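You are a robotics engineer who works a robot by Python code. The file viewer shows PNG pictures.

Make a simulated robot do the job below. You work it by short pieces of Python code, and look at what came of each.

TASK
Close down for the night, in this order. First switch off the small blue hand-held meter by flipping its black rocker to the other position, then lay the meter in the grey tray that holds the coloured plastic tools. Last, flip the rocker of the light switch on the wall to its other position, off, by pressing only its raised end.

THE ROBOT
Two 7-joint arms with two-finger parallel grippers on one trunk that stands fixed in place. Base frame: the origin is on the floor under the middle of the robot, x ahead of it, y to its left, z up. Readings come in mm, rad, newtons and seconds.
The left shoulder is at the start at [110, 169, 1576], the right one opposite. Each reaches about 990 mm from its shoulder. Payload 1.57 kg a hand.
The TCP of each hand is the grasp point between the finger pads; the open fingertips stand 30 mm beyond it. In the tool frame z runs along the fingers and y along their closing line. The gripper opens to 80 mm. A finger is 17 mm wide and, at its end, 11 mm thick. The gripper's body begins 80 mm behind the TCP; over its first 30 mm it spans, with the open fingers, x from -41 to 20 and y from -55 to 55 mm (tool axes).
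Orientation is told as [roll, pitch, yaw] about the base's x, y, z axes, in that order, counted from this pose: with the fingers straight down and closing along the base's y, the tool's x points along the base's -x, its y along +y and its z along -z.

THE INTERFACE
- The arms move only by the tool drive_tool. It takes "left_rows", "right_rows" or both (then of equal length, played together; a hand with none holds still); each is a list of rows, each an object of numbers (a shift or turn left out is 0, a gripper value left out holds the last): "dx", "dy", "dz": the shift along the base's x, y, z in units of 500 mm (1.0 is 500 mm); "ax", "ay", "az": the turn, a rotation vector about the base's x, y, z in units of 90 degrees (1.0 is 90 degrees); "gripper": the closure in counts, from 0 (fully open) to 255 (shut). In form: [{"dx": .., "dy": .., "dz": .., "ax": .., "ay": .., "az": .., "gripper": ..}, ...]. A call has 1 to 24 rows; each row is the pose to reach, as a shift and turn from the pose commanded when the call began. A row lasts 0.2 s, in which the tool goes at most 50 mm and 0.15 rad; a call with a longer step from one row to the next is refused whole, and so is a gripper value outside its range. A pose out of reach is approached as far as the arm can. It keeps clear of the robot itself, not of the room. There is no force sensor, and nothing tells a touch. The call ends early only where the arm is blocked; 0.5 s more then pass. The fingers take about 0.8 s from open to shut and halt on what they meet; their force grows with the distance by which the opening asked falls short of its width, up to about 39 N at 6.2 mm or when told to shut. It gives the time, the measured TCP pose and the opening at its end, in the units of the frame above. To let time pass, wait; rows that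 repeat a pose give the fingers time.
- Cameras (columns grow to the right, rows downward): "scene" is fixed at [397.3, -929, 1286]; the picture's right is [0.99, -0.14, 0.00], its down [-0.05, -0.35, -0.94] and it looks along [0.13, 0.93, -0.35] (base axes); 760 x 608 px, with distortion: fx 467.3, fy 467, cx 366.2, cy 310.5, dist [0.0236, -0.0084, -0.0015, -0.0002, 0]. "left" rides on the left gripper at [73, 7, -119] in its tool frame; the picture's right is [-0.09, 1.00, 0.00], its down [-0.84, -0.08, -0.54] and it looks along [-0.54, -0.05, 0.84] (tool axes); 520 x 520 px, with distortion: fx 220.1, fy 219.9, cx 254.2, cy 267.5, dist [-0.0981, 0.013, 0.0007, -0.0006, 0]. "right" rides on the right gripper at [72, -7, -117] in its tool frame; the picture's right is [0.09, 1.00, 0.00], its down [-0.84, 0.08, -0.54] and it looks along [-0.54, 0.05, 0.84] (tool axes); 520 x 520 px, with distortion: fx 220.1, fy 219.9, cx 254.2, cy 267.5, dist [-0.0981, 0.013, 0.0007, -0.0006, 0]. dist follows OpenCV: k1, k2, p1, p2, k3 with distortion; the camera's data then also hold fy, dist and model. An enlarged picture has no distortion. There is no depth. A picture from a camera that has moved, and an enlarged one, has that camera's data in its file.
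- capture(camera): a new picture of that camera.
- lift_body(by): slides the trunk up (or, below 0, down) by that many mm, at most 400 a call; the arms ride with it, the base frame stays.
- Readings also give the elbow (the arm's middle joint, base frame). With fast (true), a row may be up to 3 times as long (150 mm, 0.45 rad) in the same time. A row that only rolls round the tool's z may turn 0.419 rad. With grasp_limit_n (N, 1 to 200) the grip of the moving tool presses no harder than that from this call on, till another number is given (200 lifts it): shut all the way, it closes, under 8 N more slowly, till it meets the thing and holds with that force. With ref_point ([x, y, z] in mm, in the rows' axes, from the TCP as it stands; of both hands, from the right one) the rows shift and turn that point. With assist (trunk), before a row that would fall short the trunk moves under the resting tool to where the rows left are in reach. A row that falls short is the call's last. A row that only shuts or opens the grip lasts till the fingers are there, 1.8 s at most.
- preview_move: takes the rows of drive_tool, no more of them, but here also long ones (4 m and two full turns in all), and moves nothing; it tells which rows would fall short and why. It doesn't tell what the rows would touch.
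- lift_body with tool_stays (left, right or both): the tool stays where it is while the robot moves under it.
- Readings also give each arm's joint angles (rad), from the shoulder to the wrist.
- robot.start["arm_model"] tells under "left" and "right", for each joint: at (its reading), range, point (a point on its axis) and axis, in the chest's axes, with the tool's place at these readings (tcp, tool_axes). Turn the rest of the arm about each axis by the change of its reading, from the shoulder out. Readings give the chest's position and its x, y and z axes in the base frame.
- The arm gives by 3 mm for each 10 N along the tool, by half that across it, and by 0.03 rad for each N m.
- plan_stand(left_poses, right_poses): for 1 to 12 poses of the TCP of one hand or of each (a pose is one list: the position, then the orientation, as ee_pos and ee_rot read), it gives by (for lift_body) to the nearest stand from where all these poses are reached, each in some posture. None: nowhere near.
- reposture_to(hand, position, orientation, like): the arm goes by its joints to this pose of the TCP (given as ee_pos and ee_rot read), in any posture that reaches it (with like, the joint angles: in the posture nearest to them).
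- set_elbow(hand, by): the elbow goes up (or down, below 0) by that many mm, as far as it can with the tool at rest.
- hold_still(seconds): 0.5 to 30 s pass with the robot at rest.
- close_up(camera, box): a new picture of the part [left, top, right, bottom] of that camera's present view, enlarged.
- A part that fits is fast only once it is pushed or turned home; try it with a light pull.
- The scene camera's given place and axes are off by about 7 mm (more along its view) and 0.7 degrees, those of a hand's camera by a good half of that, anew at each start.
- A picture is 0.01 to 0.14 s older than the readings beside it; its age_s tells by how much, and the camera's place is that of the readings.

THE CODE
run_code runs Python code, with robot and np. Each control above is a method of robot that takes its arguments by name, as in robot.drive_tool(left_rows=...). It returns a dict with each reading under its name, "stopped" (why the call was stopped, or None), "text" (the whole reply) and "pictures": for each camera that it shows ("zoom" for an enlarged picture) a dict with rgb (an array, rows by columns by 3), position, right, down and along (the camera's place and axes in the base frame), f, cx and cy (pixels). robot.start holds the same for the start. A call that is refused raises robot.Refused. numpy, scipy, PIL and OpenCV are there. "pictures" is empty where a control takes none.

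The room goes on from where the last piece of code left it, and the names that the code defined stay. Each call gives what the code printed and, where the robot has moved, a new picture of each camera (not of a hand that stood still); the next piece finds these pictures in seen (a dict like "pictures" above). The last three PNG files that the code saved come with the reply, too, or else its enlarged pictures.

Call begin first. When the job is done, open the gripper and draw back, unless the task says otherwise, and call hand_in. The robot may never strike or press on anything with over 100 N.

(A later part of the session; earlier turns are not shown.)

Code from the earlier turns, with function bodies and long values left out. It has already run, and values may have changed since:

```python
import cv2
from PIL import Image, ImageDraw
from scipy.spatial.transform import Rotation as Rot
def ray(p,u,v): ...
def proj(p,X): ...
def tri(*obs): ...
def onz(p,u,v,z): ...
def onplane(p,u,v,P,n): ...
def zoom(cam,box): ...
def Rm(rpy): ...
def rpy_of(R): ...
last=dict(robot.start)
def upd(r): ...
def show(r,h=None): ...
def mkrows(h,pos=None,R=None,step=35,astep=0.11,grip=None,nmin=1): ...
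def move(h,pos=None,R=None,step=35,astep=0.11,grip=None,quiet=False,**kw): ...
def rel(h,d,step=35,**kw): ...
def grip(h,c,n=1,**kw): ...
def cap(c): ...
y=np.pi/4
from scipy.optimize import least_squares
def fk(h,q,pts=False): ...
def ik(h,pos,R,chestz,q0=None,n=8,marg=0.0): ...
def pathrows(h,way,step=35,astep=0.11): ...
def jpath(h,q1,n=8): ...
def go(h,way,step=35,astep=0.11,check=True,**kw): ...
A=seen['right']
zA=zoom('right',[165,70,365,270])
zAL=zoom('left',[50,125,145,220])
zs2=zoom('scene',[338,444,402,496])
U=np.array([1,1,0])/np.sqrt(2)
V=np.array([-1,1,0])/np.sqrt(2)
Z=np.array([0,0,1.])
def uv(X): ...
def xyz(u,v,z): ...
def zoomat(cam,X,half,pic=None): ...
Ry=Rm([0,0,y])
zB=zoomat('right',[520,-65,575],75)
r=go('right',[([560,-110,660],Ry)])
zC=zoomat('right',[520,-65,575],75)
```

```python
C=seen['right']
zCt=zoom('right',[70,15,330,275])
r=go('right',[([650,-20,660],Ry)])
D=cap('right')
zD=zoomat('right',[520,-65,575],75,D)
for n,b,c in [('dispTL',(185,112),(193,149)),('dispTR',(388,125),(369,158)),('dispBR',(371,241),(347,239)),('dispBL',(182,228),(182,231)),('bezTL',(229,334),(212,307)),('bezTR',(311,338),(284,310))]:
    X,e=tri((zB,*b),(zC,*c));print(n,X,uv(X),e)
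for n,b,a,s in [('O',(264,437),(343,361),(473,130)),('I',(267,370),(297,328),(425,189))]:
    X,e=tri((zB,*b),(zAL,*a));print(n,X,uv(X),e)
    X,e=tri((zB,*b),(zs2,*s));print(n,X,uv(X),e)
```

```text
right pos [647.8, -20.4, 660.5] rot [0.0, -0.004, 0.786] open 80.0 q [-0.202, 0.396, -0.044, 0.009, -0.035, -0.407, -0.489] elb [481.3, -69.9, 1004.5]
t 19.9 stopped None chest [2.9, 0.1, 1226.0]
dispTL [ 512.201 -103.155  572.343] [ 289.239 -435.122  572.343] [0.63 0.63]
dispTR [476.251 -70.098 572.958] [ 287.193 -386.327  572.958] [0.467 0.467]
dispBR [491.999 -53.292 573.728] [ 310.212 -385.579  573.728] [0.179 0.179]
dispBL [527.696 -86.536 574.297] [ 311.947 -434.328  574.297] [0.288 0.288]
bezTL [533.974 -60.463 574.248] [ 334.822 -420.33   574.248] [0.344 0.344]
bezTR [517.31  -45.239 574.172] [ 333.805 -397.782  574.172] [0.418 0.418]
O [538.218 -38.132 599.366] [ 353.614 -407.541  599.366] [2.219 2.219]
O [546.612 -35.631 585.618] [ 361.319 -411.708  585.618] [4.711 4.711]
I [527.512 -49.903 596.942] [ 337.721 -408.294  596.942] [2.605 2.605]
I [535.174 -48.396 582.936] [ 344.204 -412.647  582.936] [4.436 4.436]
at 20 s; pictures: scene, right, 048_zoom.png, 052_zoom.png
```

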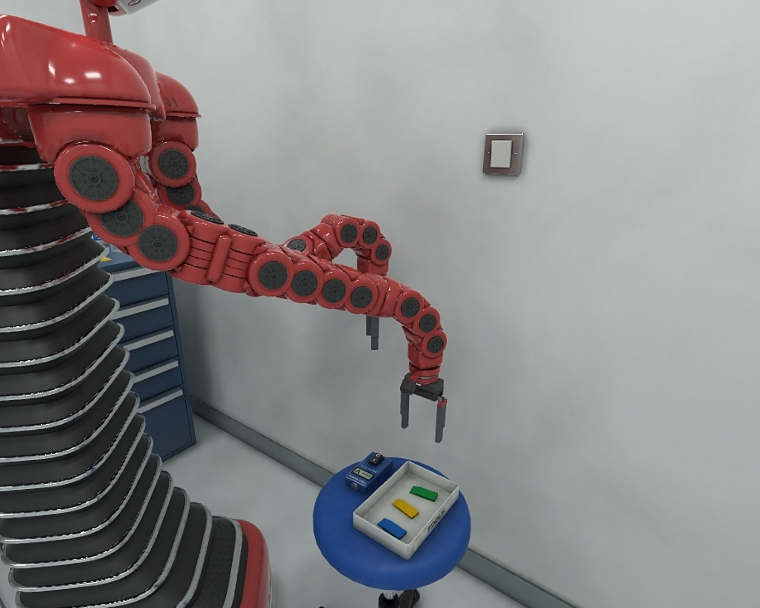

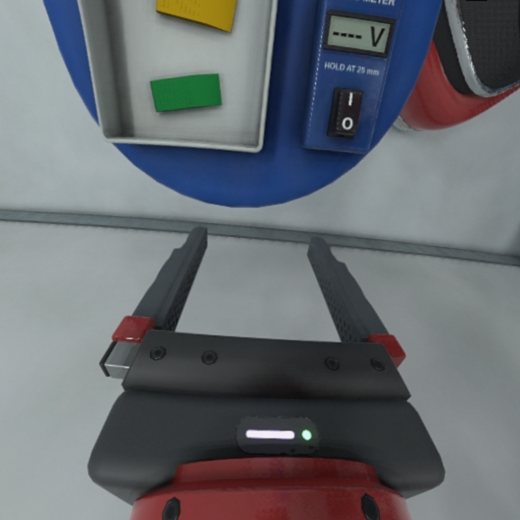

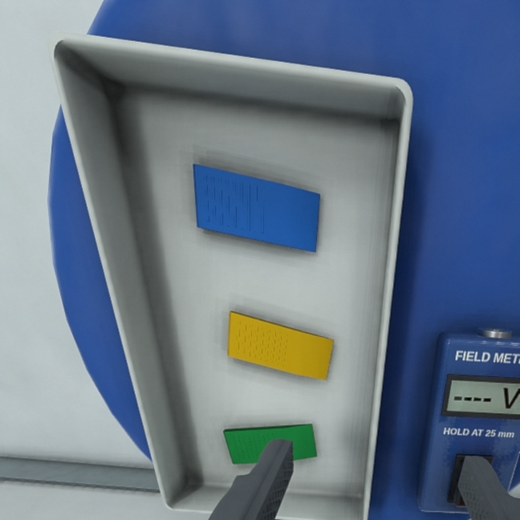

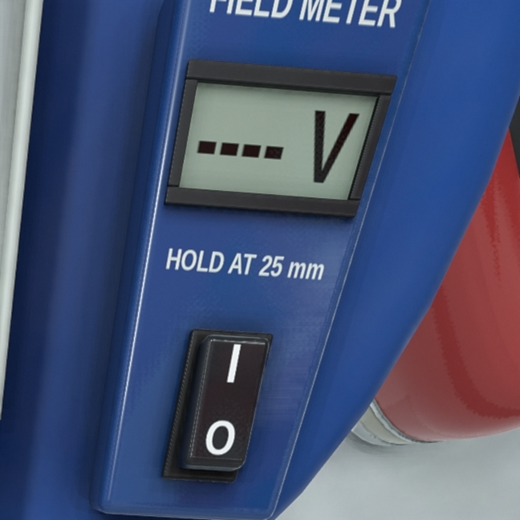

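```python
for n,b,d in [('O',(264,437),(220,438)),('I',(267,370),(233,363)),('dispTL',(185,112),(189,60)),('dispTR',(388,125),(396,76)),('dispBR',(371,241),(355,216)),('dispBL',(182,228),(165,201))]:
    X,e=tri((zB,*b),(zD,*d));print(n,X,uv(X),e)
for n,a,c in [('trayTL',(33,55),(57,39)),('trayTR',(342,90),(409,82)),('blue1',(130,145),(193,164)),('blue2',(246,170),(320,193)),('blue3',(238,222),(316,252)),('blue4',(127,201),(197,227)),
 ('yel1',(149,279),(230,311)),('yel2',(249,305),(333,340)),('yel3',(240,346),(327,379)),('yel4',(143,322),(228,357)),('gr1',(129,398),(224,430)),('gr2',(221,392),(312,424)),('gr3',(224,427),(317,456)),('gr4',(135,434),(233,463))]:
    X,e=tri((zA,*a),(zCt,*c));print(n,X,uv(X),e)
for n,a,d in [('trayBR',(277,497),(260,151))]:
    X,e=tri((zA,*a),(D,*d));print(n,X,uv(X),e)
for n,a,d in [('trayBL',(134,268),(105,141)),('trayBR',(251,278),(260,151)),('gr1',(166,222),(150,80)),('gr2',(219,218),(218,73))]:
    X,e=tri((C,*a),(D,*d));print(n,X,uv(X),e)
for n,b in [('mTL',(169,12)),('mTR',(411,28)),('mBR',(348,497)),('mBL',(168,489))]:
    print(n,uv(onz(zB,*b,572)))
```

```text
O [542.371 -34.561 581.08 ] [ 359.076 -407.952  581.08 ] [0.248 0.248]
I [531.022 -47.259 577.653] [ 342.072 -408.907  577.653] [0.153 0.153]
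dispTL [ 511.356 -103.733  567.857] [ 288.233 -434.934  567.857] [0.013 0.013]
dispTR [474.471 -70.158 567.122] [ 285.893 -385.11   567.122] [0.199 0.199]
dispBR [491.202 -53.178 569.49 ] [ 309.73  -384.935  569.49 ] [0.322 0.322]
dispBL [527.535 -86.88  569.884] [ 311.59  -434.457  569.884] [0.089 0.089]
trayTL [ 557.494 -291.763  574.383] [ 187.9   -600.516  574.383] [0.931 0.931]
trayTR [ 467.871 -200.358  584.312] [ 189.16  -472.509  584.312] [0.294 0.294]
blue1 [ 550.484 -247.486  555.587] [ 214.252 -564.25   555.587] [0.495 0.495]
blue2 [ 513.784 -204.413  552.115] [ 218.758 -507.841  552.115] [0.741 0.741]
blue3 [ 531.213 -189.584  549.187] [ 241.568 -509.68   549.187] [0.502 0.502]
blue4 [ 567.892 -232.525  556.258] [ 237.141 -565.98   556.258] [0.558 0.558]
yel1 [ 585.209 -200.05   553.506] [ 272.349 -555.262  553.506] [0.611 0.611]
yel2 [ 552.762 -153.654  547.228] [ 282.212 -499.511  547.228] [0.119 0.119]
yel3 [ 570.597 -139.782  548.57 ] [ 304.632 -502.314  548.57 ] [0.57 0.57]
yel4 [ 603.647 -186.071  555.278] [ 295.271 -558.415  555.278] [0.011 0.011]
gr1 [ 642.863 -159.752  552.078] [ 341.611 -567.534  552.078] [0.299 0.299]
gr2 [ 597.614 -125.424  548.322] [ 333.889 -511.265  548.322] [0.35 0.35]
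gr3 [ 610.865 -106.94   549.167] [ 356.329 -507.565  549.167] [0.599 0.599]
gr4 [ 656.633 -140.92   553.238] [ 364.664 -563.955  553.238] [0.511 0.511]
trayBR [606.765 -60.951 583.407] [ 385.949 -472.147  583.407] [0.643 0.643]
trayBL [ 697.396 -150.892  579.255] [ 386.437 -599.83   579.255] [0.676 0.676]
trayBR [606.957 -60.805 582.156] [ 386.188 -472.179  582.156] [0.551 0.551]
gr1 [ 641.111 -160.305  555.639] [ 339.982 -566.687  555.639] [0.422 0.422]
gr2 [ 596.066 -126.463  553.285] [ 332.06  -510.905  553.285] [0.406 0.406]
mTL [ 271.925 -439.137  572.   ]
mTR [ 269.556 -384.295  572.   ]
mBR [ 376.892 -378.677  572.   ]
mBL [ 379.49  -435.315  572.   ]
at 20 s; pictures: none, as the robot has not moved
```

```python
views=[]
def rec(X,half=60,tag=''):
    p=cap('right');z=zoomat('right',X,half,p)
    views.append(dict(z=z,full=p,pos=np.array(last['right_ee_pos']),R=Rm(last['right_ee_rot']),tag=tag));return z
M=xyz(325,-409,571)
grip('right',255)
zf=zoom('right',[220,195,300,275])
r=go('right',[(xyz(420,-409,650),Ry)]);rec(M,85)
r=go('right',[(xyz(325,-500,650),Rm([0,0,-y]))]);rec(M,85)
```

```text
right pos [649.1, -19.4, 659.3] rot [0.0, -0.004, 0.786] open 0.0 q [-0.26, 0.398, -0.009, 0.007, -0.005, -0.405, -0.508] elb [481.4, -64.9, 1007.8]
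t 21.3 stopped None chest [3.0, 0.1, 1226.0]
right pos [584.5, 6.6, 651.3] rot [-0.008, 0.002, 0.786] open 0.0 q [-0.005, 0.497, -0.248, -0.194, -0.07, -0.243, -0.236] elb [482.8, -49.3, 1058.8]
t 22.4 stopped None chest [4.4, 0.1, 1228.0]
right pos [583.7, -122.6, 649.6] rot [0.0, -0.006, -0.786] open 0.0 q [0.487, 0.508, -0.417, -0.218, -0.066, -0.22, 1.185] elb [482.1, -161.3, 1062.7]
t 26.0 stopped None chest [4.4, -0.3, 1228.1]
at 26 s; pictures: scene, right, 055_zoom.png, 059_zoom.png, 063_zoom.png
```

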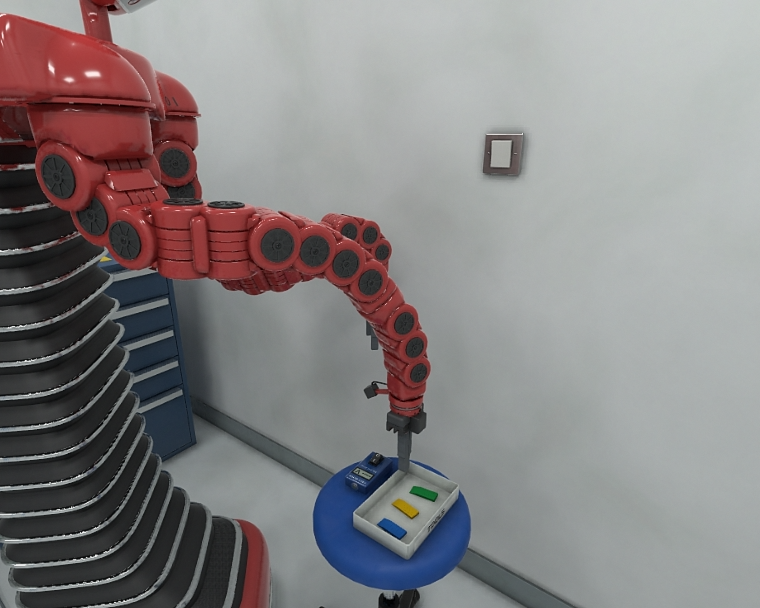

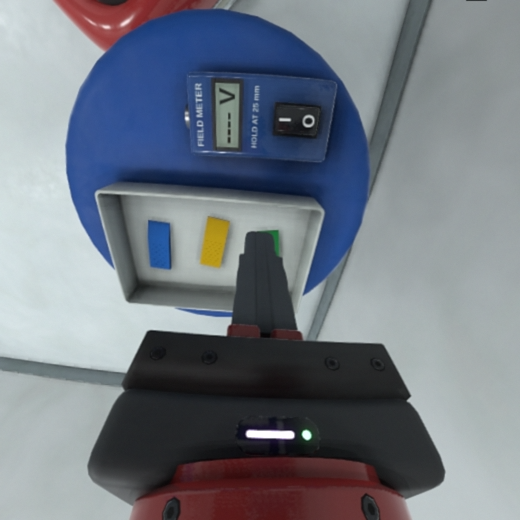

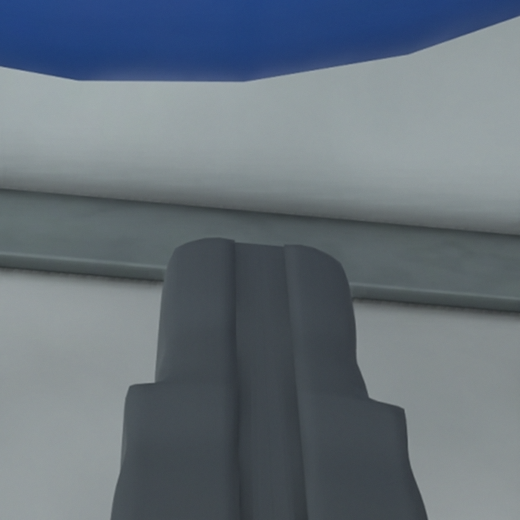

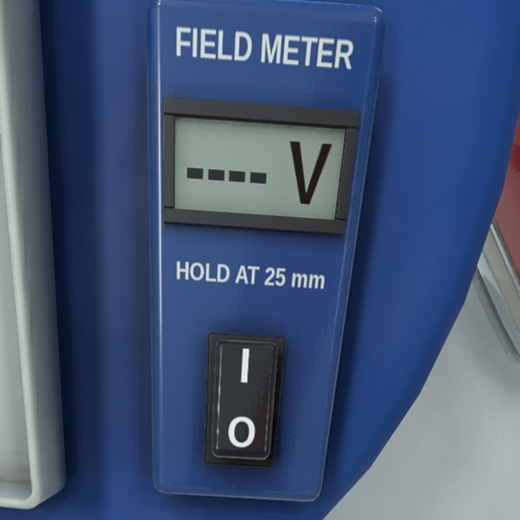

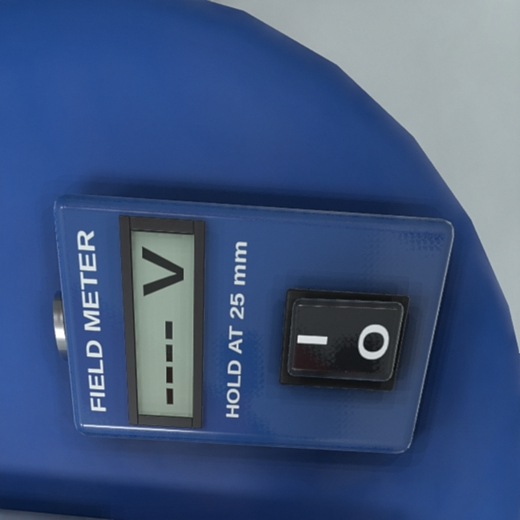

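```python
def tilt(ax,a,R): return Rot.from_rotvec(np.array(ax,float)*a).as_matrix()@R
Rn=Rm([0,0,-y])
r=go('right',[(xyz(330,-450,655),tilt(U,0.45,Rn))]);rec(M,85)
r=go('right',[(xyz(400,-480,655),Rm([0,0,0]))]);rec(M,85)
r=go('right',[(xyz(400,-400,655),tilt(V,-0.4,Ry))]);rec(M,85)
r=go('right',[(xyz(420,-420,655),tilt(U,0.35,Ry))]);rec(M,85)
```

```text
right pos [554.3, -86.3, 655.5] rot [-0.002, 0.456, -0.791] open 0.0 q [0.464, 0.347, -0.272, 0.028, 0.072, -0.51, 0.833] elb [465.3, -197.0, 981.8]
t 27.6 stopped None chest [3.7, -0.0, 1226.9]
right pos [621.3, -53.7, 653.8] rot [0.002, 0.001, 0.004] open 0.0 q [0.3, 0.431, -0.328, -0.086, -0.197, -0.337, 0.442] elb [482.7, -119.0, 1030.4]
t 30.1 stopped None chest [3.9, 0.3, 1226.9]
right pos [564.3, -1.0, 656.8] rot [0.002, -0.401, 0.783] open 0.0 q [0.162, 0.063, -0.374, 0.382, -0.426, -0.494, -0.908] elb [297.9, -59.8, 897.6]
t 33.5 stopped None chest [4.2, -0.4, 1223.9]
right pos [592.2, -0.1, 655.2] rot [0.327, -0.024, 0.782] open 0.0 q [-0.005, 0.375, -0.108, 0.023, 0.197, -0.464, -0.627] elb [480.8, -111.3, 989.7]
t 36.1 stopped None chest [4.1, -0.8, 1223.9]
at 36 s; pictures: scene, right, 072_zoom.png, 076_zoom.png, 080_zoom.png
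```

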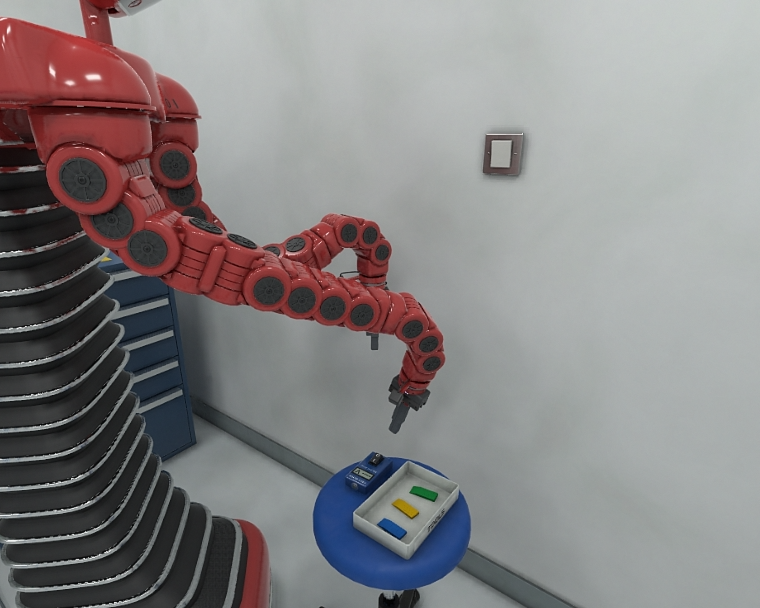

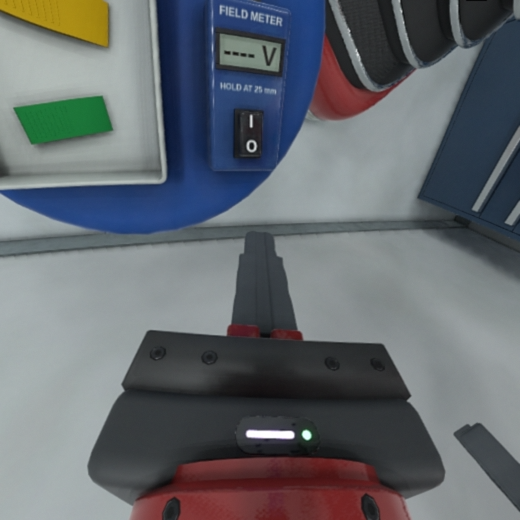

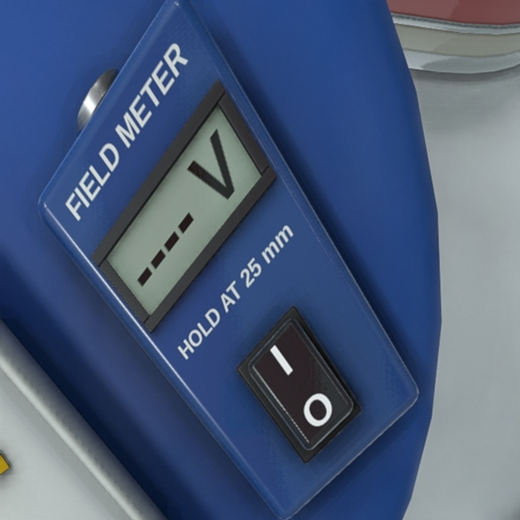

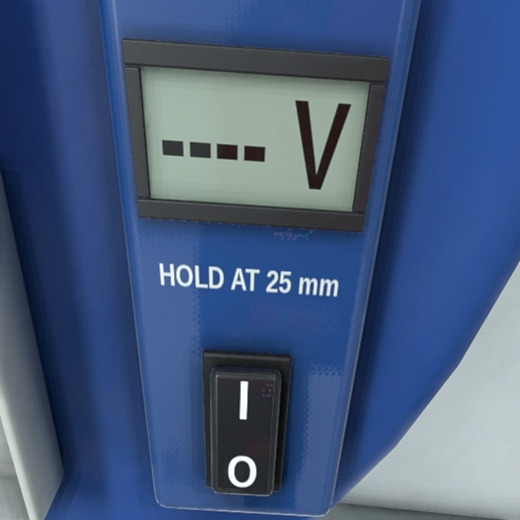

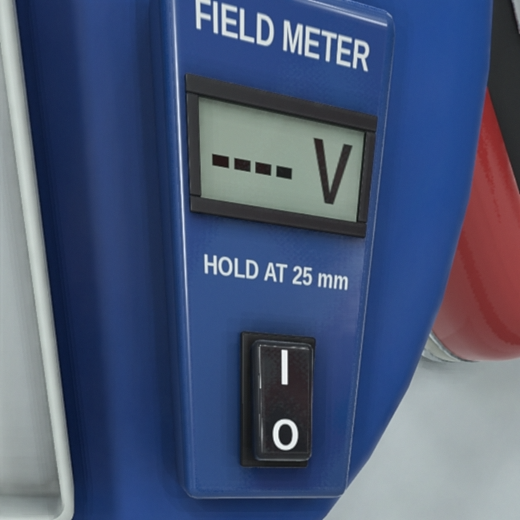

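```python
def rect(p,u0,u1,v0,v1,z,s=5):
    us=np.arange(u0,u1,1/s);vs=np.arange(v0,v1,1/s)
    VV,UU=np.meshgrid(vs,us)
    X=UU[...,None]*U+VV[...,None]*V+z*Z
    q=proj(p,X.reshape(-1,3)).reshape(len(us),len(vs),2).astype(np.float32)
    return cv2.remap(np.ascontiguousarray(p['rgb']),q[...,0],q[...,1],cv2.INTER_LINEAR)
Z7=[zB,zC,zD]
allv=[v['z'] for v in views]+Z7
for v in views:
    for k in ['right','down','along','position']: v['z'][k]=v['full'][k]
feats={'O':(359,-408,581,6),'I':(342,-409,578,6),'dash':(300,-419,570,9),'V':(298,-397,570,8),'HOLD':(319,-423,570,7),'mm':(318,-395,570,6),'FIELD':(279,-425,570,7),'METER':(278,-400,570,7)}
obs=[]
g=lambda im: cv2.cvtColor(im,cv2.COLOR_RGB2GRAY).astype(np.float32)
for j,(n,(fu,fv,fz,hw)) in enumerate(feats.items()):
    T=g(rect(zB,fu-hw*.8,fu+hw*.8,fv-hw,fv+hw,fz))
    line=[]
    for i,p in enumerate(allv):
        m=9
        I=g(rect(p,fu-hw*.8-m,fu+hw*.8+m,fv-hw-m,fv+hw+m,fz))
        c=cv2.matchTemplate(I,T,cv2.TM_CCOEFF_NORMED);a,b=np.unravel_index(c.argmax(),c.shape)
        du,dv=a/5-m,b/5-m
        line.append(f'({du:.1f},{dv:.1f}|{c.max():.2f})')
        if c.max()>0.8: obs.append((i,j,proj(p,xyz(fu+du,fv+dv,fz))[0]))
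    print(n,*line)
def corr(p,x):
    # x: shift (3) and turn (3) in the camera's own axes
    Rc=np.stack([p['right'],p['down'],p['along']],1)
    uu,_,vv=np.linalg.svd(Rc);Rc=uu@vv
    q=dict(p);q['position']=p['position']+Rc@x[:3];R2=Rc@Rot.from_rotvec(x[3:6]).as_matrix()
    q['right'],q['down'],q['along']=R2.T;return q
F0=np.array([xyz(*f[:3]) for f in feats.values()])
def res(x):
    P=x[6:6+F0.size].reshape(-1,3);nz=x[6+F0.size:].reshape(-1,6)
    cs=[corr(corr(p,x[:6]),nz[i]) for i,p in enumerate(allv)]
    r=[(proj(cs[i],P[j])[0]-q)/1.0 for i,j,q in obs]
    return np.r_[np.concatenate(r),x[:3]/3,x[3:6]/0.005,(nz[:,:3]/0.4).ravel(),(nz[:,3:]/0.0015).ravel()]
o=least_squares(res,np.r_[np.zeros(6),F0.ravel(),np.zeros(6*len(allv))],x_scale='jac',loss='soft_l1')
CR=o.x[:6];print(CR,np.sqrt(np.diag(np.linalg.inv(o.jac.T@o.jac)))[:9],np.std(o.fun[:2*len(obs)]))
for n,P in zip(feats,o.x[6:6+F0.size].reshape(-1,3)): print(n,uv(P))
print(o.x[6+F0.size:].reshape(-1,6))
```

```text
O (0.8,-1.4|0.99) (9.0,7.2|0.36) (-1.6,-4.8|0.99) (0.6,-4.8|0.99) (6.2,-2.2|0.95) (0.4,5.6|0.99) (0.0,0.0|1.00) (-7.2,-5.4|0.34) (-0.2,-0.4|0.96)
I (0.8,-1.4|0.99) (8.2,-3.0|0.28) (-1.4,-4.8|0.99) (0.6,-5.0|0.99) (5.8,-2.2|0.98) (0.2,5.6|0.97) (0.0,0.0|1.00) (-4.2,-6.4|0.36) (-0.2,-0.4|0.95)
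dash (1.2,-1.4|0.99) (-0.4,-5.0|0.90) (-1.0,-5.0|0.99) (0.6,-5.0|0.99) (4.8,-2.4|0.98) (-0.2,5.0|0.99) (0.0,0.0|1.00) (1.4,0.4|0.99) (0.6,-0.6|0.99)
V (1.2,-1.4|0.99) (-2.0,2.8|0.32) (-1.0,-5.2|0.99) (0.6,-5.0|0.99) (4.6,-2.0|0.99) (-0.4,5.4|0.98) (0.0,0.0|1.00) (1.4,0.4|0.99) (0.6,-0.8|0.99)
HOLD (1.2,-1.4|0.99) (-0.8,4.2|0.55) (-1.2,-4.8|0.96) (0.8,-5.0|0.97) (5.0,-2.4|0.97) (0.2,4.8|0.97) (0.0,0.0|1.00) (1.2,0.4|0.97) (0.6,-0.8|0.97)
mm (1.2,-1.4|0.99) (-0.2,-9.0|0.70) (-1.2,-5.2|0.98) (0.6,-5.0|0.99) (5.0,-2.0|0.97) (0.0,5.2|0.97) (0.0,0.0|1.00) (1.2,0.4|0.97) (0.6,-1.0|0.97)
FIELD (1.4,-1.4|0.99) (-0.4,-6.8|0.61) (-0.8,-5.0|0.98) (0.6,-5.2|0.99) (9.0,9.0|0.10) (-0.4,4.8|0.87) (0.0,0.0|1.00) (1.2,0.4|0.98) (3.2,-0.6|0.46)
METER (1.4,-1.6|0.98) (-0.4,-8.0|0.57) (-0.8,-5.2|0.99) (0.4,-5.0|0.97) (9.0,6.6|0.12) (-0.6,5.2|0.98) (0.0,0.0|1.00) (1.2,0.4|0.98) (2.6,-0.8|0.65)
[-2.359  0.305 -8.372  0.001 -0.     0.004] [0.977 1.063 1.445 0.004 0.004 0.004 0.418 0.7   1.555] 0.28756028322623195
O [ 354.699 -411.68   592.437]
I [ 338.066 -412.627  589.581]
dash [ 296.954 -422.253  580.466]
V [ 294.967 -400.61   580.35 ]
HOLD [ 315.621 -426.258  579.931]
mm [ 314.685 -398.691  580.074]
FIELD [ 276.13  -428.137  579.878]
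METER [ 275.213 -403.501  580.219]
[[ 0.194 -0.114 -0.583  0.001  0.     0.   ]
 [-0.399  1.975  0.292 -0.002 -0.001 -0.001]
 [ 0.247 -0.577 -0.158  0.002  0.001  0.   ]
 [ 0.296 -0.231  0.156 -0.     0.001  0.001]
 [ 0.851 -0.146 -0.2    0.001  0.     0.001]
 [-2.465 -0.1    0.186 -0.    -0.001 -0.001]
 [-0.736  0.369  0.315 -0.002 -0.001 -0.001]
 [-0.168  0.201  0.114 -0.001 -0.001 -0.   ]
 [ 0.182  0.035 -0.456  0.001  0.001  0.   ]]
at 36 s; pictures: none, as the robot has not moved
```

```python
obs=[]
for j,(n,(fu,fv,fz,hw)) in enumerate(feats.items()):
    T=g(rect(zB,fu-hw*.8,fu+hw*.8,fv-hw,fv+hw,fz))
    line=[]
    for i,p in enumerate(allv):
        m=16
        I=g(rect(p,fu-hw*.8-m,fu+hw*.8+m,fv-hw-m,fv+hw+m,fz))
        c=cv2.matchTemplate(I,T,cv2.TM_CCOEFF_NORMED);a,b=np.unravel_index(c.argmax(),c.shape)
        du,dv=a/5-m,b/5-m
        line.append(f'({du:.1f},{dv:.1f}|{c.max():.2f})')
        if c.max()>0.92: obs.append((i,j,proj(p,xyz(fu+du,fv+dv,fz))[0]))
    print(n,*line)
o=least_squares(res,np.r_[np.zeros(6),F0.ravel(),np.zeros(6*len(allv))],x_scale='jac',loss='soft_l1')
CR=o.x[:6];print(CR,np.sqrt(np.diag(np.linalg.inv(o.jac.T@o.jac)))[:9],np.std(o.fun[:2*len(obs)]))
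for n,P in zip(feats,o.x[6:6+F0.size].reshape(-1,3)): print(n,uv(P))
print(o.x[6+F0.size:].reshape(-1,6))
Pf=np.array([649.1,-19.4,659.3]);Rf=Rm([0,-0.004,0.786])
for lab,p in [('nom',zf),('cor',corr(zf,CR))]:
    print(lab,proj(p,[Pf+Rf@np.array(a) for a in [(8.5,0,30),(8.5,-11,30),(8.5,11,30),(-8.5,0,30)]]).round(0).tolist())
Pf=np.array([570.6,-150.6,738.0]);Rf=Rm([0.002,0,0.784])
for lab,p in [('nom',A),('cor',corr(A,CR))]:
    print(lab,proj(p,[Pf+Rf@np.array(a) for a in [(8.5,-40,30),(8.5,40,30)]]).round(1).tolist())
```

```text
O (0.8,-1.4|0.99) (0.0,-10.6|0.98) (-1.6,-4.8|0.99) (0.6,-4.8|0.99) (6.2,-2.2|0.95) (0.4,5.6|0.99) (0.0,0.0|1.00) (-7.2,-5.4|0.34) (-0.2,-0.4|0.96)
I (0.8,-1.4|0.99) (-0.2,-10.6|0.98) (-1.4,-4.8|0.99) (0.6,-5.0|0.99) (5.8,-2.2|0.98) (0.2,5.6|0.97) (0.0,0.0|1.00) (-4.2,-6.4|0.36) (-0.2,-0.4|0.95)
dash (1.2,-1.4|0.99) (-0.2,-10.6|0.99) (-1.0,-5.0|0.99) (0.6,-5.0|0.99) (4.8,-2.4|0.98) (-0.2,5.0|0.99) (0.0,0.0|1.00) (1.4,0.4|0.99) (0.6,-0.6|0.99)
V (1.2,-1.4|0.99) (-0.2,-10.6|0.99) (-1.0,-5.2|0.99) (0.6,-5.0|0.99) (4.6,-2.0|0.99) (-0.4,5.4|0.98) (0.0,0.0|1.00) (1.4,0.4|0.99) (0.6,-0.8|0.99)
HOLD (1.2,-1.4|0.99) (-0.2,-10.6|0.98) (-1.2,-4.8|0.96) (0.8,-5.0|0.97) (5.0,-2.4|0.97) (0.2,4.8|0.97) (0.0,0.0|1.00) (1.2,0.4|0.97) (0.6,-0.8|0.97)
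mm (1.2,-1.4|0.99) (-0.2,-10.6|0.99) (-1.2,-5.2|0.98) (0.6,-5.0|0.99) (5.0,-2.0|0.97) (0.0,5.2|0.97) (0.0,0.0|1.00) (1.2,0.4|0.97) (0.6,-1.0|0.97)
FIELD (1.4,-1.4|0.99) (-0.2,-10.8|0.98) (-0.8,-5.0|0.98) (0.6,-5.2|0.99) (10.4,16.0|0.33) (-0.4,4.8|0.87) (0.0,0.0|1.00) (1.2,0.4|0.98) (3.2,-0.6|0.46)
METER (1.4,-1.6|0.98) (-0.2,-10.6|0.97) (-0.8,-5.2|0.99) (0.4,-5.0|0.97) (10.4,6.4|0.43) (-0.6,5.2|0.98) (0.0,0.0|1.00) (1.2,0.4|0.98) (2.6,-0.8|0.65)
[ -3.745   1.269 -11.817   0.002   0.      0.001] [0.859 0.993 1.113 0.004 0.004 0.004 0.418 0.455 1.41 ] 0.2409587267000375
O [ 353.323 -413.085  595.114]
I [ 336.622 -414.083  592.227]
dash [ 295.396 -423.898  583.208]
V [ 293.351 -402.179  583.064]
HOLD [ 314.131 -427.836  582.617]
mm [ 313.115 -400.184  582.727]
FIELD [ 274.562 -429.882  582.775]
METER [ 273.563 -405.137  582.965]
[[ 0.417 -0.261 -0.676  0.002  0.001  0.001]
 [-0.384 -0.285 -0.054  0.001 -0.001 -0.001]
 [ 0.234  0.07  -0.05  -0.     0.001  0.   ]
 [ 0.036  0.198  0.782 -0.002  0.     0.   ]
 [ 1.046  0.313  0.098 -0.001  0.001  0.001]
 [-1.169 -0.177  0.032  0.    -0.001 -0.001]
 [-0.53   0.146  0.209 -0.001 -0.001 -0.001]
 [-0.219 -0.037  0.047  0.    -0.001 -0.   ]
 [ 0.271  0.039 -0.528  0.001  0.001  0.   ]]
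nom [[223.0, 243.0], [124.0, 234.0], [320.0, 251.0], [210.0, 376.0]]
cor [[253.0, 251.0], [162.0, 243.0], [344.0, 258.0], [240.0, 374.0]]
nom [[198.4, 225.1], [308.9, 234.8]]
cor [[207.1, 226.8], [309.8, 235.7]]
at 36 s; pictures: none, as the robot has not moved
```

```python
cr=lambda p: corr(p,CR)
for n,a,c in [('trayTL',(33,55),(57,39)),('trayTR',(342,90),(409,82)),('blue1',(130,145),(193,164)),('blue2',(246,170),(320,193)),('blue3',(238,222),(316,252)),('blue4',(127,201),(197,227)),
 ('yel1',(149,279),(230,311)),('yel2',(249,305),(333,340)),('yel3',(240,346),(327,379)),('yel4',(143,322),(228,357)),('gr1',(129,398),(224,430)),('gr2',(221,392),(312,424)),('gr3',(224,427),(317,456)),('gr4',(135,434),(233,463))]:
    X,e=tri((cr(zA),*a),(cr(zCt),*c));print(n,uv(X),e)
for n,a,d in [('trayBL',(134,268),(105,141)),('trayBR',(251,278),(260,151)),('gr1',(166,222),(150,80)),('gr2',(219,218),(218,73))]:
    X,e=tri((cr(C),*a),(cr(D),*d));print(n,uv(X),e)
ims=[]
for i in [0,1,3]:
    im=Image.fromarray(rect(cr(views[i]['z']),255,385,-455,-375,582.8,5))
    ims.append(im)
im=Image.fromarray(rect(cr(views[0]['z']),255,385,-455,-375,594,5));ims.append(im)
W=Image.new('RGB',(400*4,650))
for k,im in enumerate(ims):
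    d=ImageDraw.Draw(im)
    for u in range(260,385,10): d.line([(0,(u-255)*5),(12,(u-255)*5)],fill='yellow');d.text((14,(u-255)*5-5),str(u),fill='yellow')
    for v in range(-450,-375,10): d.line([((v+455)*5,0),((v+455)*5,12)],fill='yellow');d.text(((v+455)*5-10,14),str(v),fill='yellow')
    W.paste(im,(400*k,0))
W.save('rect.png')
```

```text
trayTL [ 182.401 -604.724  584.885] [0.881 0.881]
trayTR [ 183.661 -476.597  594.53 ] [0.26 0.26]
blue1 [ 208.749 -568.454  565.99 ] [0.442 0.442]
blue2 [ 213.264 -512.003  562.347] [0.693 0.693]
blue3 [ 236.104 -513.853  559.421] [0.448 0.448]
blue4 [ 231.659 -570.19   566.647] [0.503 0.503]
yel1 [ 266.891 -559.47   563.877] [0.553 0.553]
yel2 [ 276.784 -503.687  557.527] [0.06 0.06]
yel3 [ 299.193 -506.5    558.959] [0.509 0.509]
yel4 [ 289.814 -562.619  565.682] [0.049 0.049]
gr1 [ 336.122 -571.736  562.494] [0.241 0.241]
gr2 [ 328.397 -515.459  558.824] [0.29 0.29]
gr3 [ 350.791 -511.766  559.73 ] [0.541 0.541]
gr4 [ 359.157 -568.157  563.66 ] [0.454 0.454]
trayBL [ 381.045 -604.086  589.605] [0.645 0.645]
trayBR [ 380.869 -476.382  592.511] [0.526 0.526]
gr1 [ 334.535 -570.877  566.131] [0.405 0.405]
gr2 [ 326.632 -515.084  563.811] [0.399 0.399]
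at 36 s; pictures: rect.png
```

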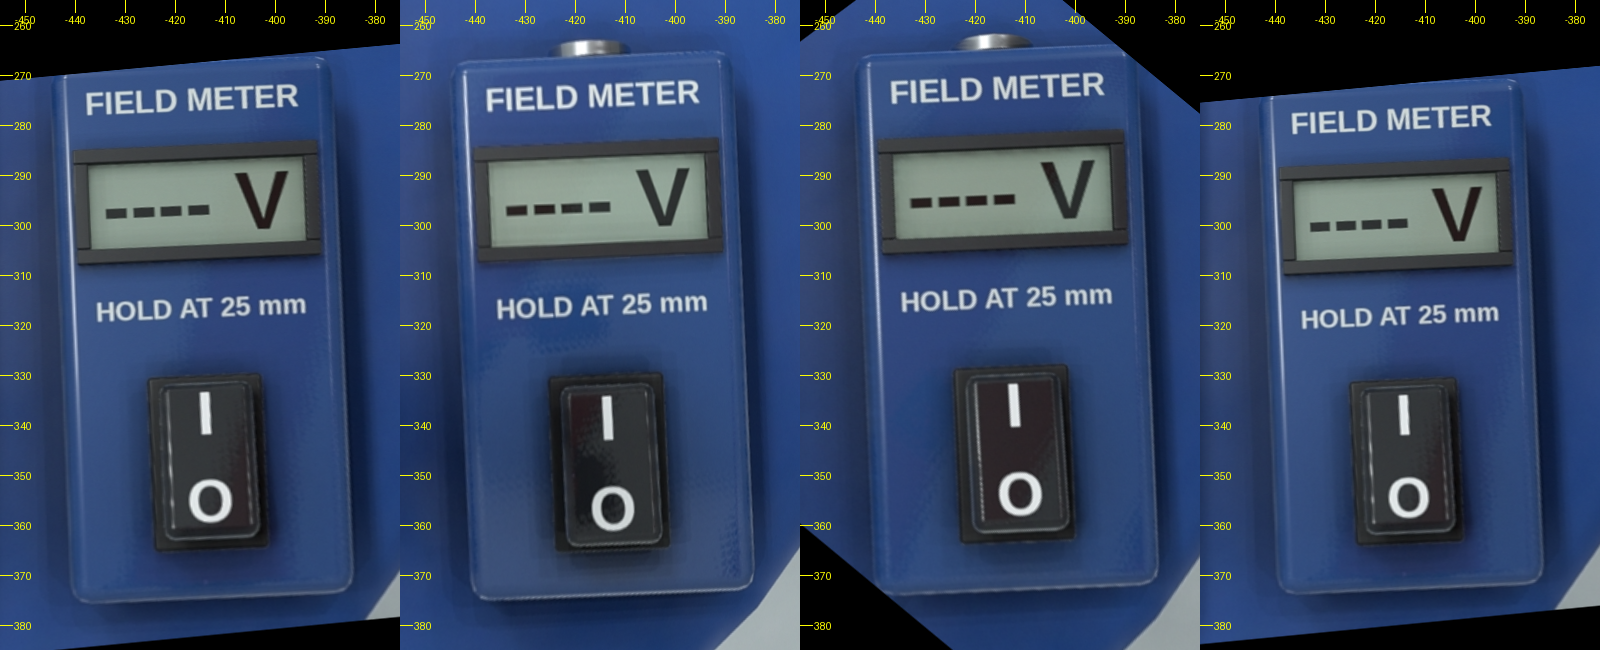

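```python
ym=y+np.radians(2.4);Rp=Rm([0,0,ym])
def settle(h,pos,R,tol=0.6,n=3):
    for k in range(n):
        e=np.array(pos)-np.array(last[h+'_ee_pos']);w=Rot.from_matrix(R@Rm(last[h+'_ee_rot']).T).as_rotvec()
        if np.linalg.norm(e)<tol and np.linalg.norm(w)<0.006: break
        r=upd(robot.drive_tool(**{h+'_rows':mkrows(h,pos,R)*2}))
    print('settled',uv(last[h+'_ee_pos']),last[h+'_ee_rot'])
r=go('right',[(xyz(362,-413,660),Rp),(xyz(362,-413,640),Rp)],step=20)
settle('right',xyz(362,-413,639),Rp)
z1=zoom('right',[215,195,305,285]);z2=zoom('scene',[350,425,430,489]);z3=zoomat('left',xyz(350,-413,600),40)
```

```text
right pos [548.0, -39.5, 640.1] rot [0.002, -0.003, 0.832] open 0.0 q [0.48, 0.499, -0.534, -0.211, -0.096, -0.23, -0.171] elb [457.2, -108.5, 1051.3]
t 37.8 stopped None chest [2.8, -0.8, 1216.6]
settled [ 361.544 -412.597  638.7  ] [0.005, 0.002, 0.832]
at 40 s; pictures: scene, right, 087_zoom.png, 088_zoom.png, 090_zoom.png
```

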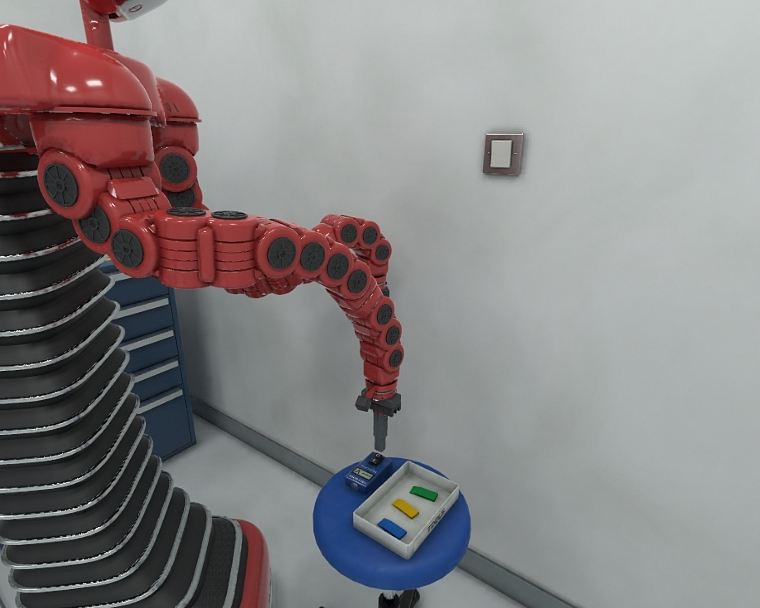

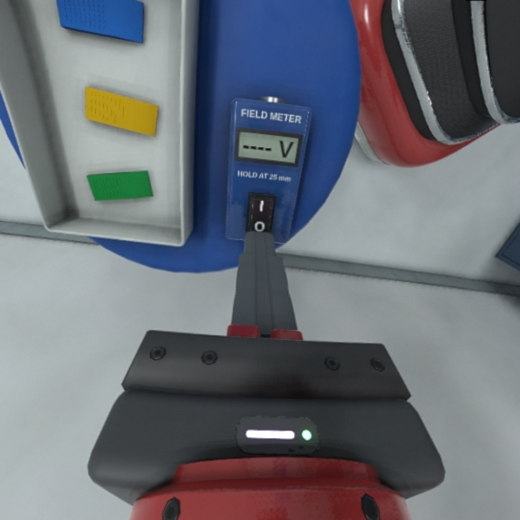

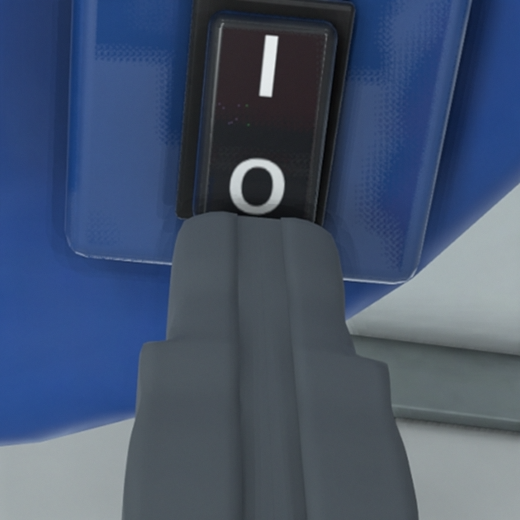

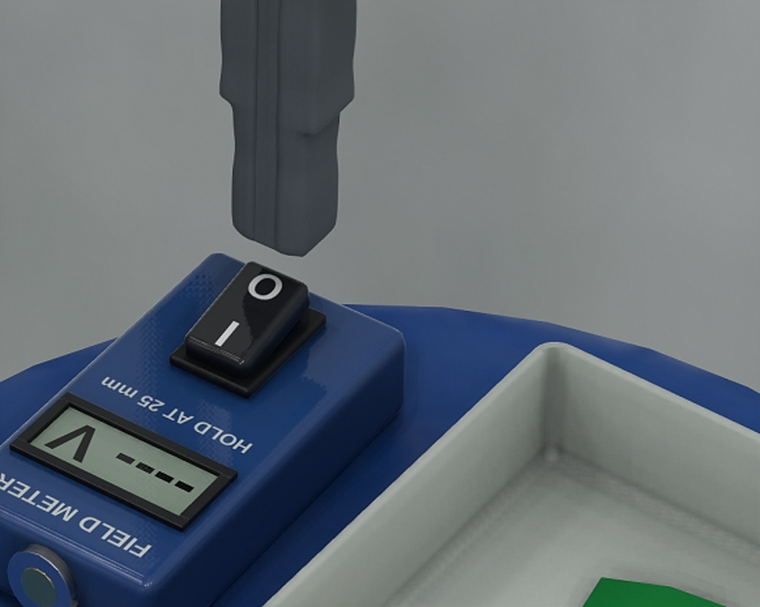

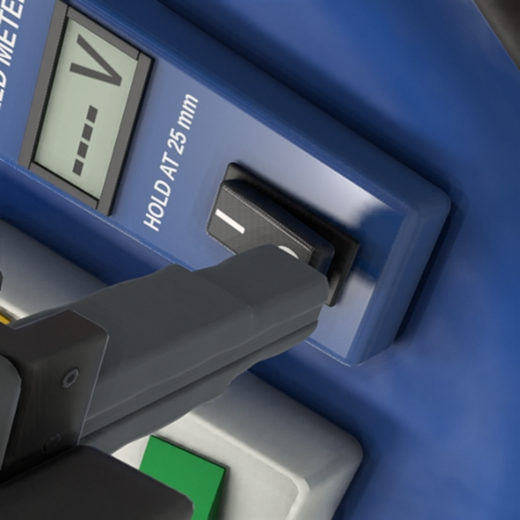

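```python
r=rel('right',-1.0*U+np.array([0,0,-12]),step=3);print(uv(last['right_ee_pos']))
z1=zoom('right',[215,175,305,265]);z2=zoom('scene',[345,435,415,491])
```

```text
right pos [547.1, -36.3, 626.8] rot [0.003, 0.002, 0.834] open 0.0 q [0.429, 0.483, -0.49, -0.206, -0.157, -0.229, -0.164] elb [463.8, -106.7, 1041.1]
t 41.5 stopped None chest [2.6, -0.6, 1216.8]
[ 361.19  -412.526  626.8  ]
at 41 s; pictures: scene, right, 093_zoom.png, 094_zoom.png
```

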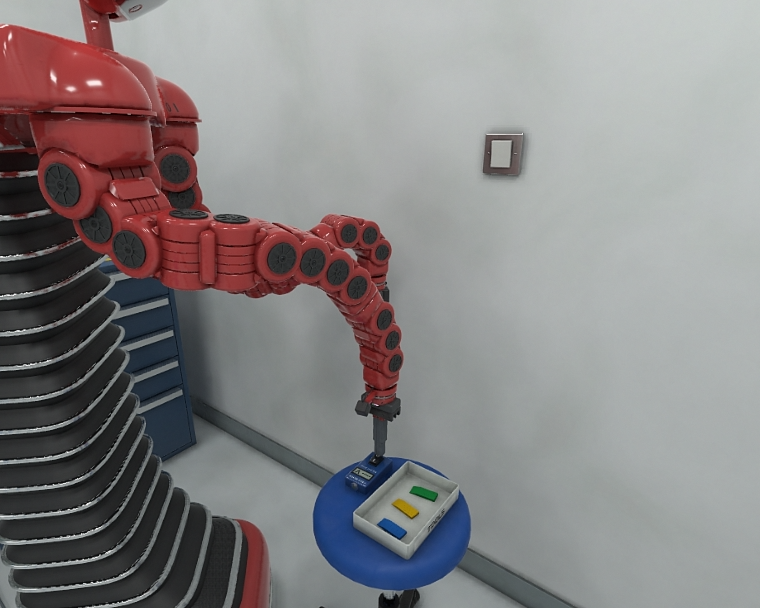

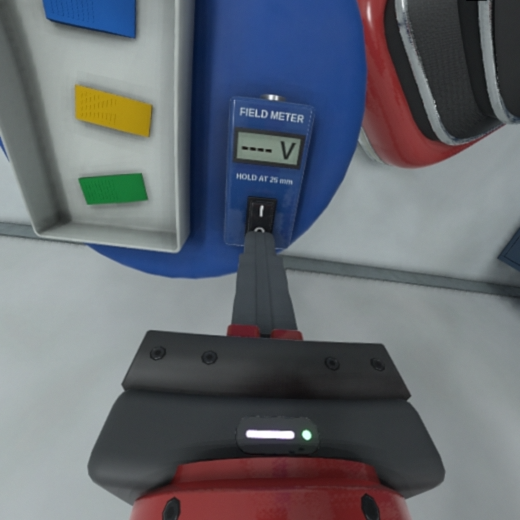

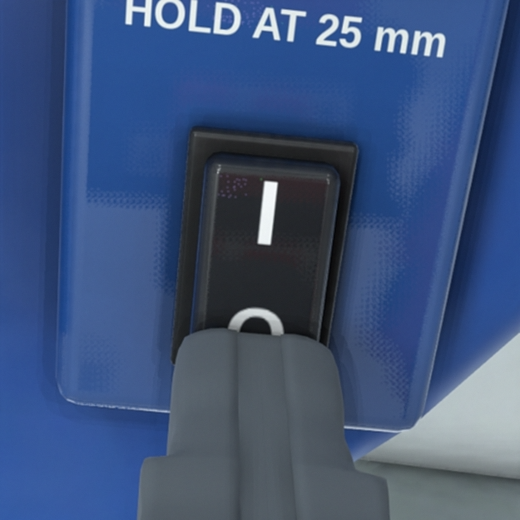

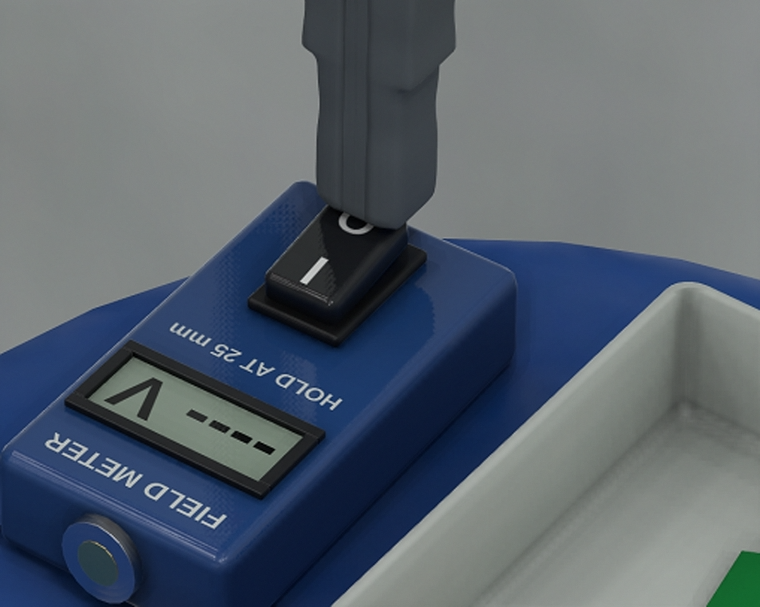

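```python
r=rel('right',np.array([0,0,-4.5]),step=1.2);print(uv(last['right_ee_pos']))
z1=zoom('right',[200,120,330,250]);z2=zoom('scene',[345,435,415,491])
```

```text
right pos [546.2, -36.7, 624.5] rot [0.003, 0.002, 0.832] open 0.0 q [0.422, 0.48, -0.482, -0.206, -0.169, -0.227, -0.162] elb [458.4, -103.8, 1035.1]
t 42.5 stopped None chest [2.9, 0.9, 1217.0]
[ 360.271 -412.173  624.5  ]
at 43 s; pictures: scene, right, 097_zoom.png, 098_zoom.png
```

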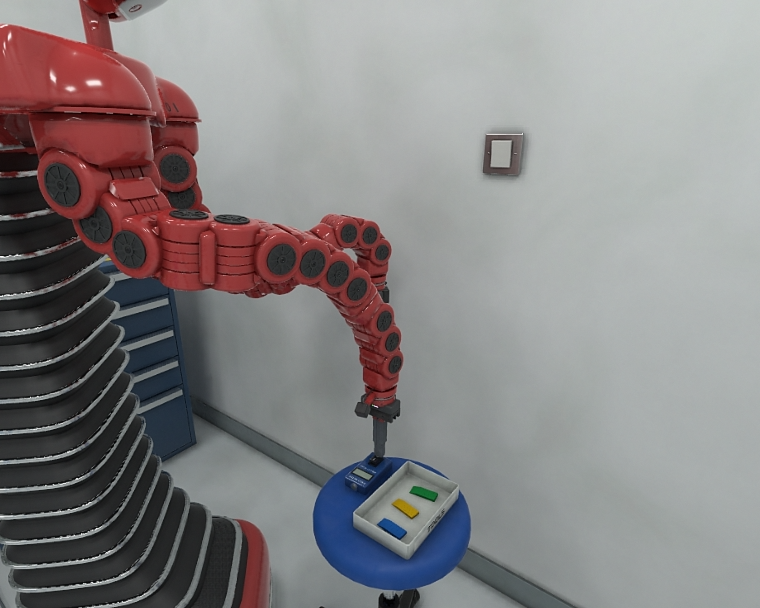

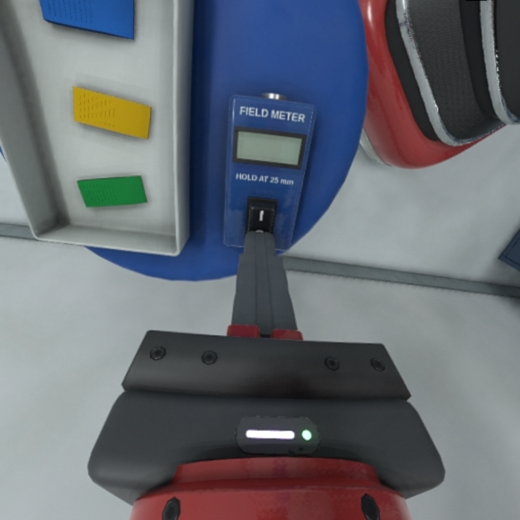

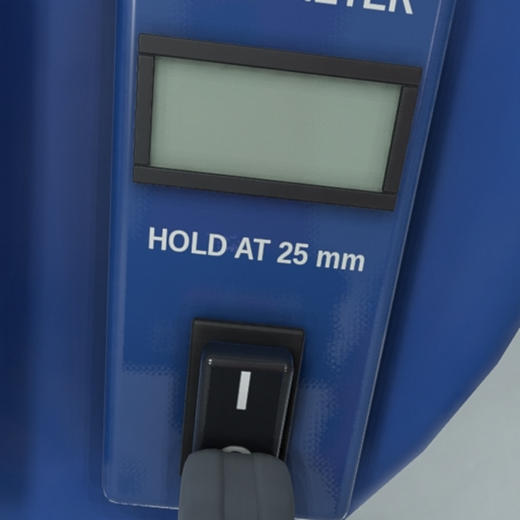

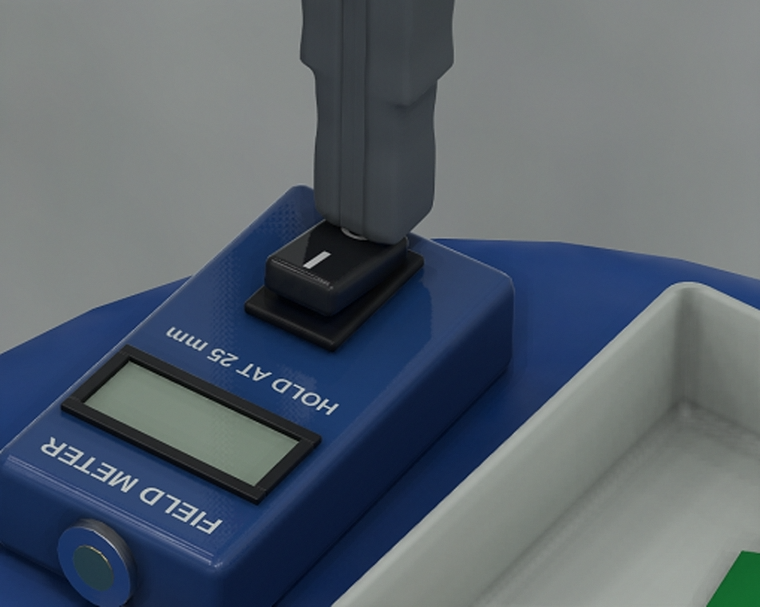

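```python
r=rel('right',np.array([0,0,40]),step=10)
z2=zoom('scene',[338,444,402,496])
r=go('right',[(xyz(375,-540,670),Ry)])
E=cap('right');zE=zoom('right',[150,10,370,230])
r=go('right',[(xyz(285,-620,670),Rn)])
Fv=cap('right');zF=zoom('right',[130,10,390,270])
def grid(im,u0,u1,v0,v1,s,st=10):
    im=Image.fromarray(im);d=ImageDraw.Draw(im)
    for u in range(int(np.ceil(u0/st)*st),int(u1),st): d.line([(0,(u-u0)*s),(10,(u-u0)*s)],fill='red');d.text((12,(u-u0)*s-5),str(u),fill='red')
    for v in range(int(np.ceil(v0/st)*st),int(v1),st): d.line([((v-v0)*s,0),((v-v0)*s,10)],fill='red');d.text(((v-v0)*s-10,12),str(v),fill='red')
    return im
def side(ims,fn):
    W=Image.new('RGB',(sum(i.width for i in ims),max(i.height for i in ims)));x=0
    for i in ims: W.paste(i,(x,0));x+=i.width
    W.save(fn)
B=(170,395,-620,-460)
side([grid(rect(cr(p),*B,562,4),*B,4) for p in (zE,zF)],'floor.png')
side([grid(rect(cr(p),*B,593,4),*B,4) for p in (zE,zF)],'rim.png')
Image.fromarray(z2['rgb']).save('meter.png')
```

```text
right pos [547.0, -37.1, 660.3] rot [0.005, 0.002, 0.832] open 0.0 q [0.503, 0.513, -0.562, -0.213, -0.04, -0.236, -0.182] elb [458.8, -105.9, 1072.0]
t 44.5 stopped None chest [3.5, -0.3, 1227.6]
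right pos [646.0, -118.3, 672.7] rot [0.002, 0.0, 0.784] open 0.0 q [0.412, 0.428, -0.321, -0.056, -0.19, -0.372, -0.492] elb [485.4, -162.9, 1034.3]
t 46.4 stopped None chest [3.7, -0.5, 1227.6]
right pos [642.0, -234.8, 669.8] rot [-0.003, 0.003, -0.783] open 0.0 q [0.375, 0.489, -0.169, -0.147, -0.045, -0.295, 0.775] elb [503.7, -233.3, 1060.7]
t 50.0 stopped None chest [3.1, -1.4, 1228.8]
at 50 s; pictures: scene, right, floor.png, rim.png, meter.png
```

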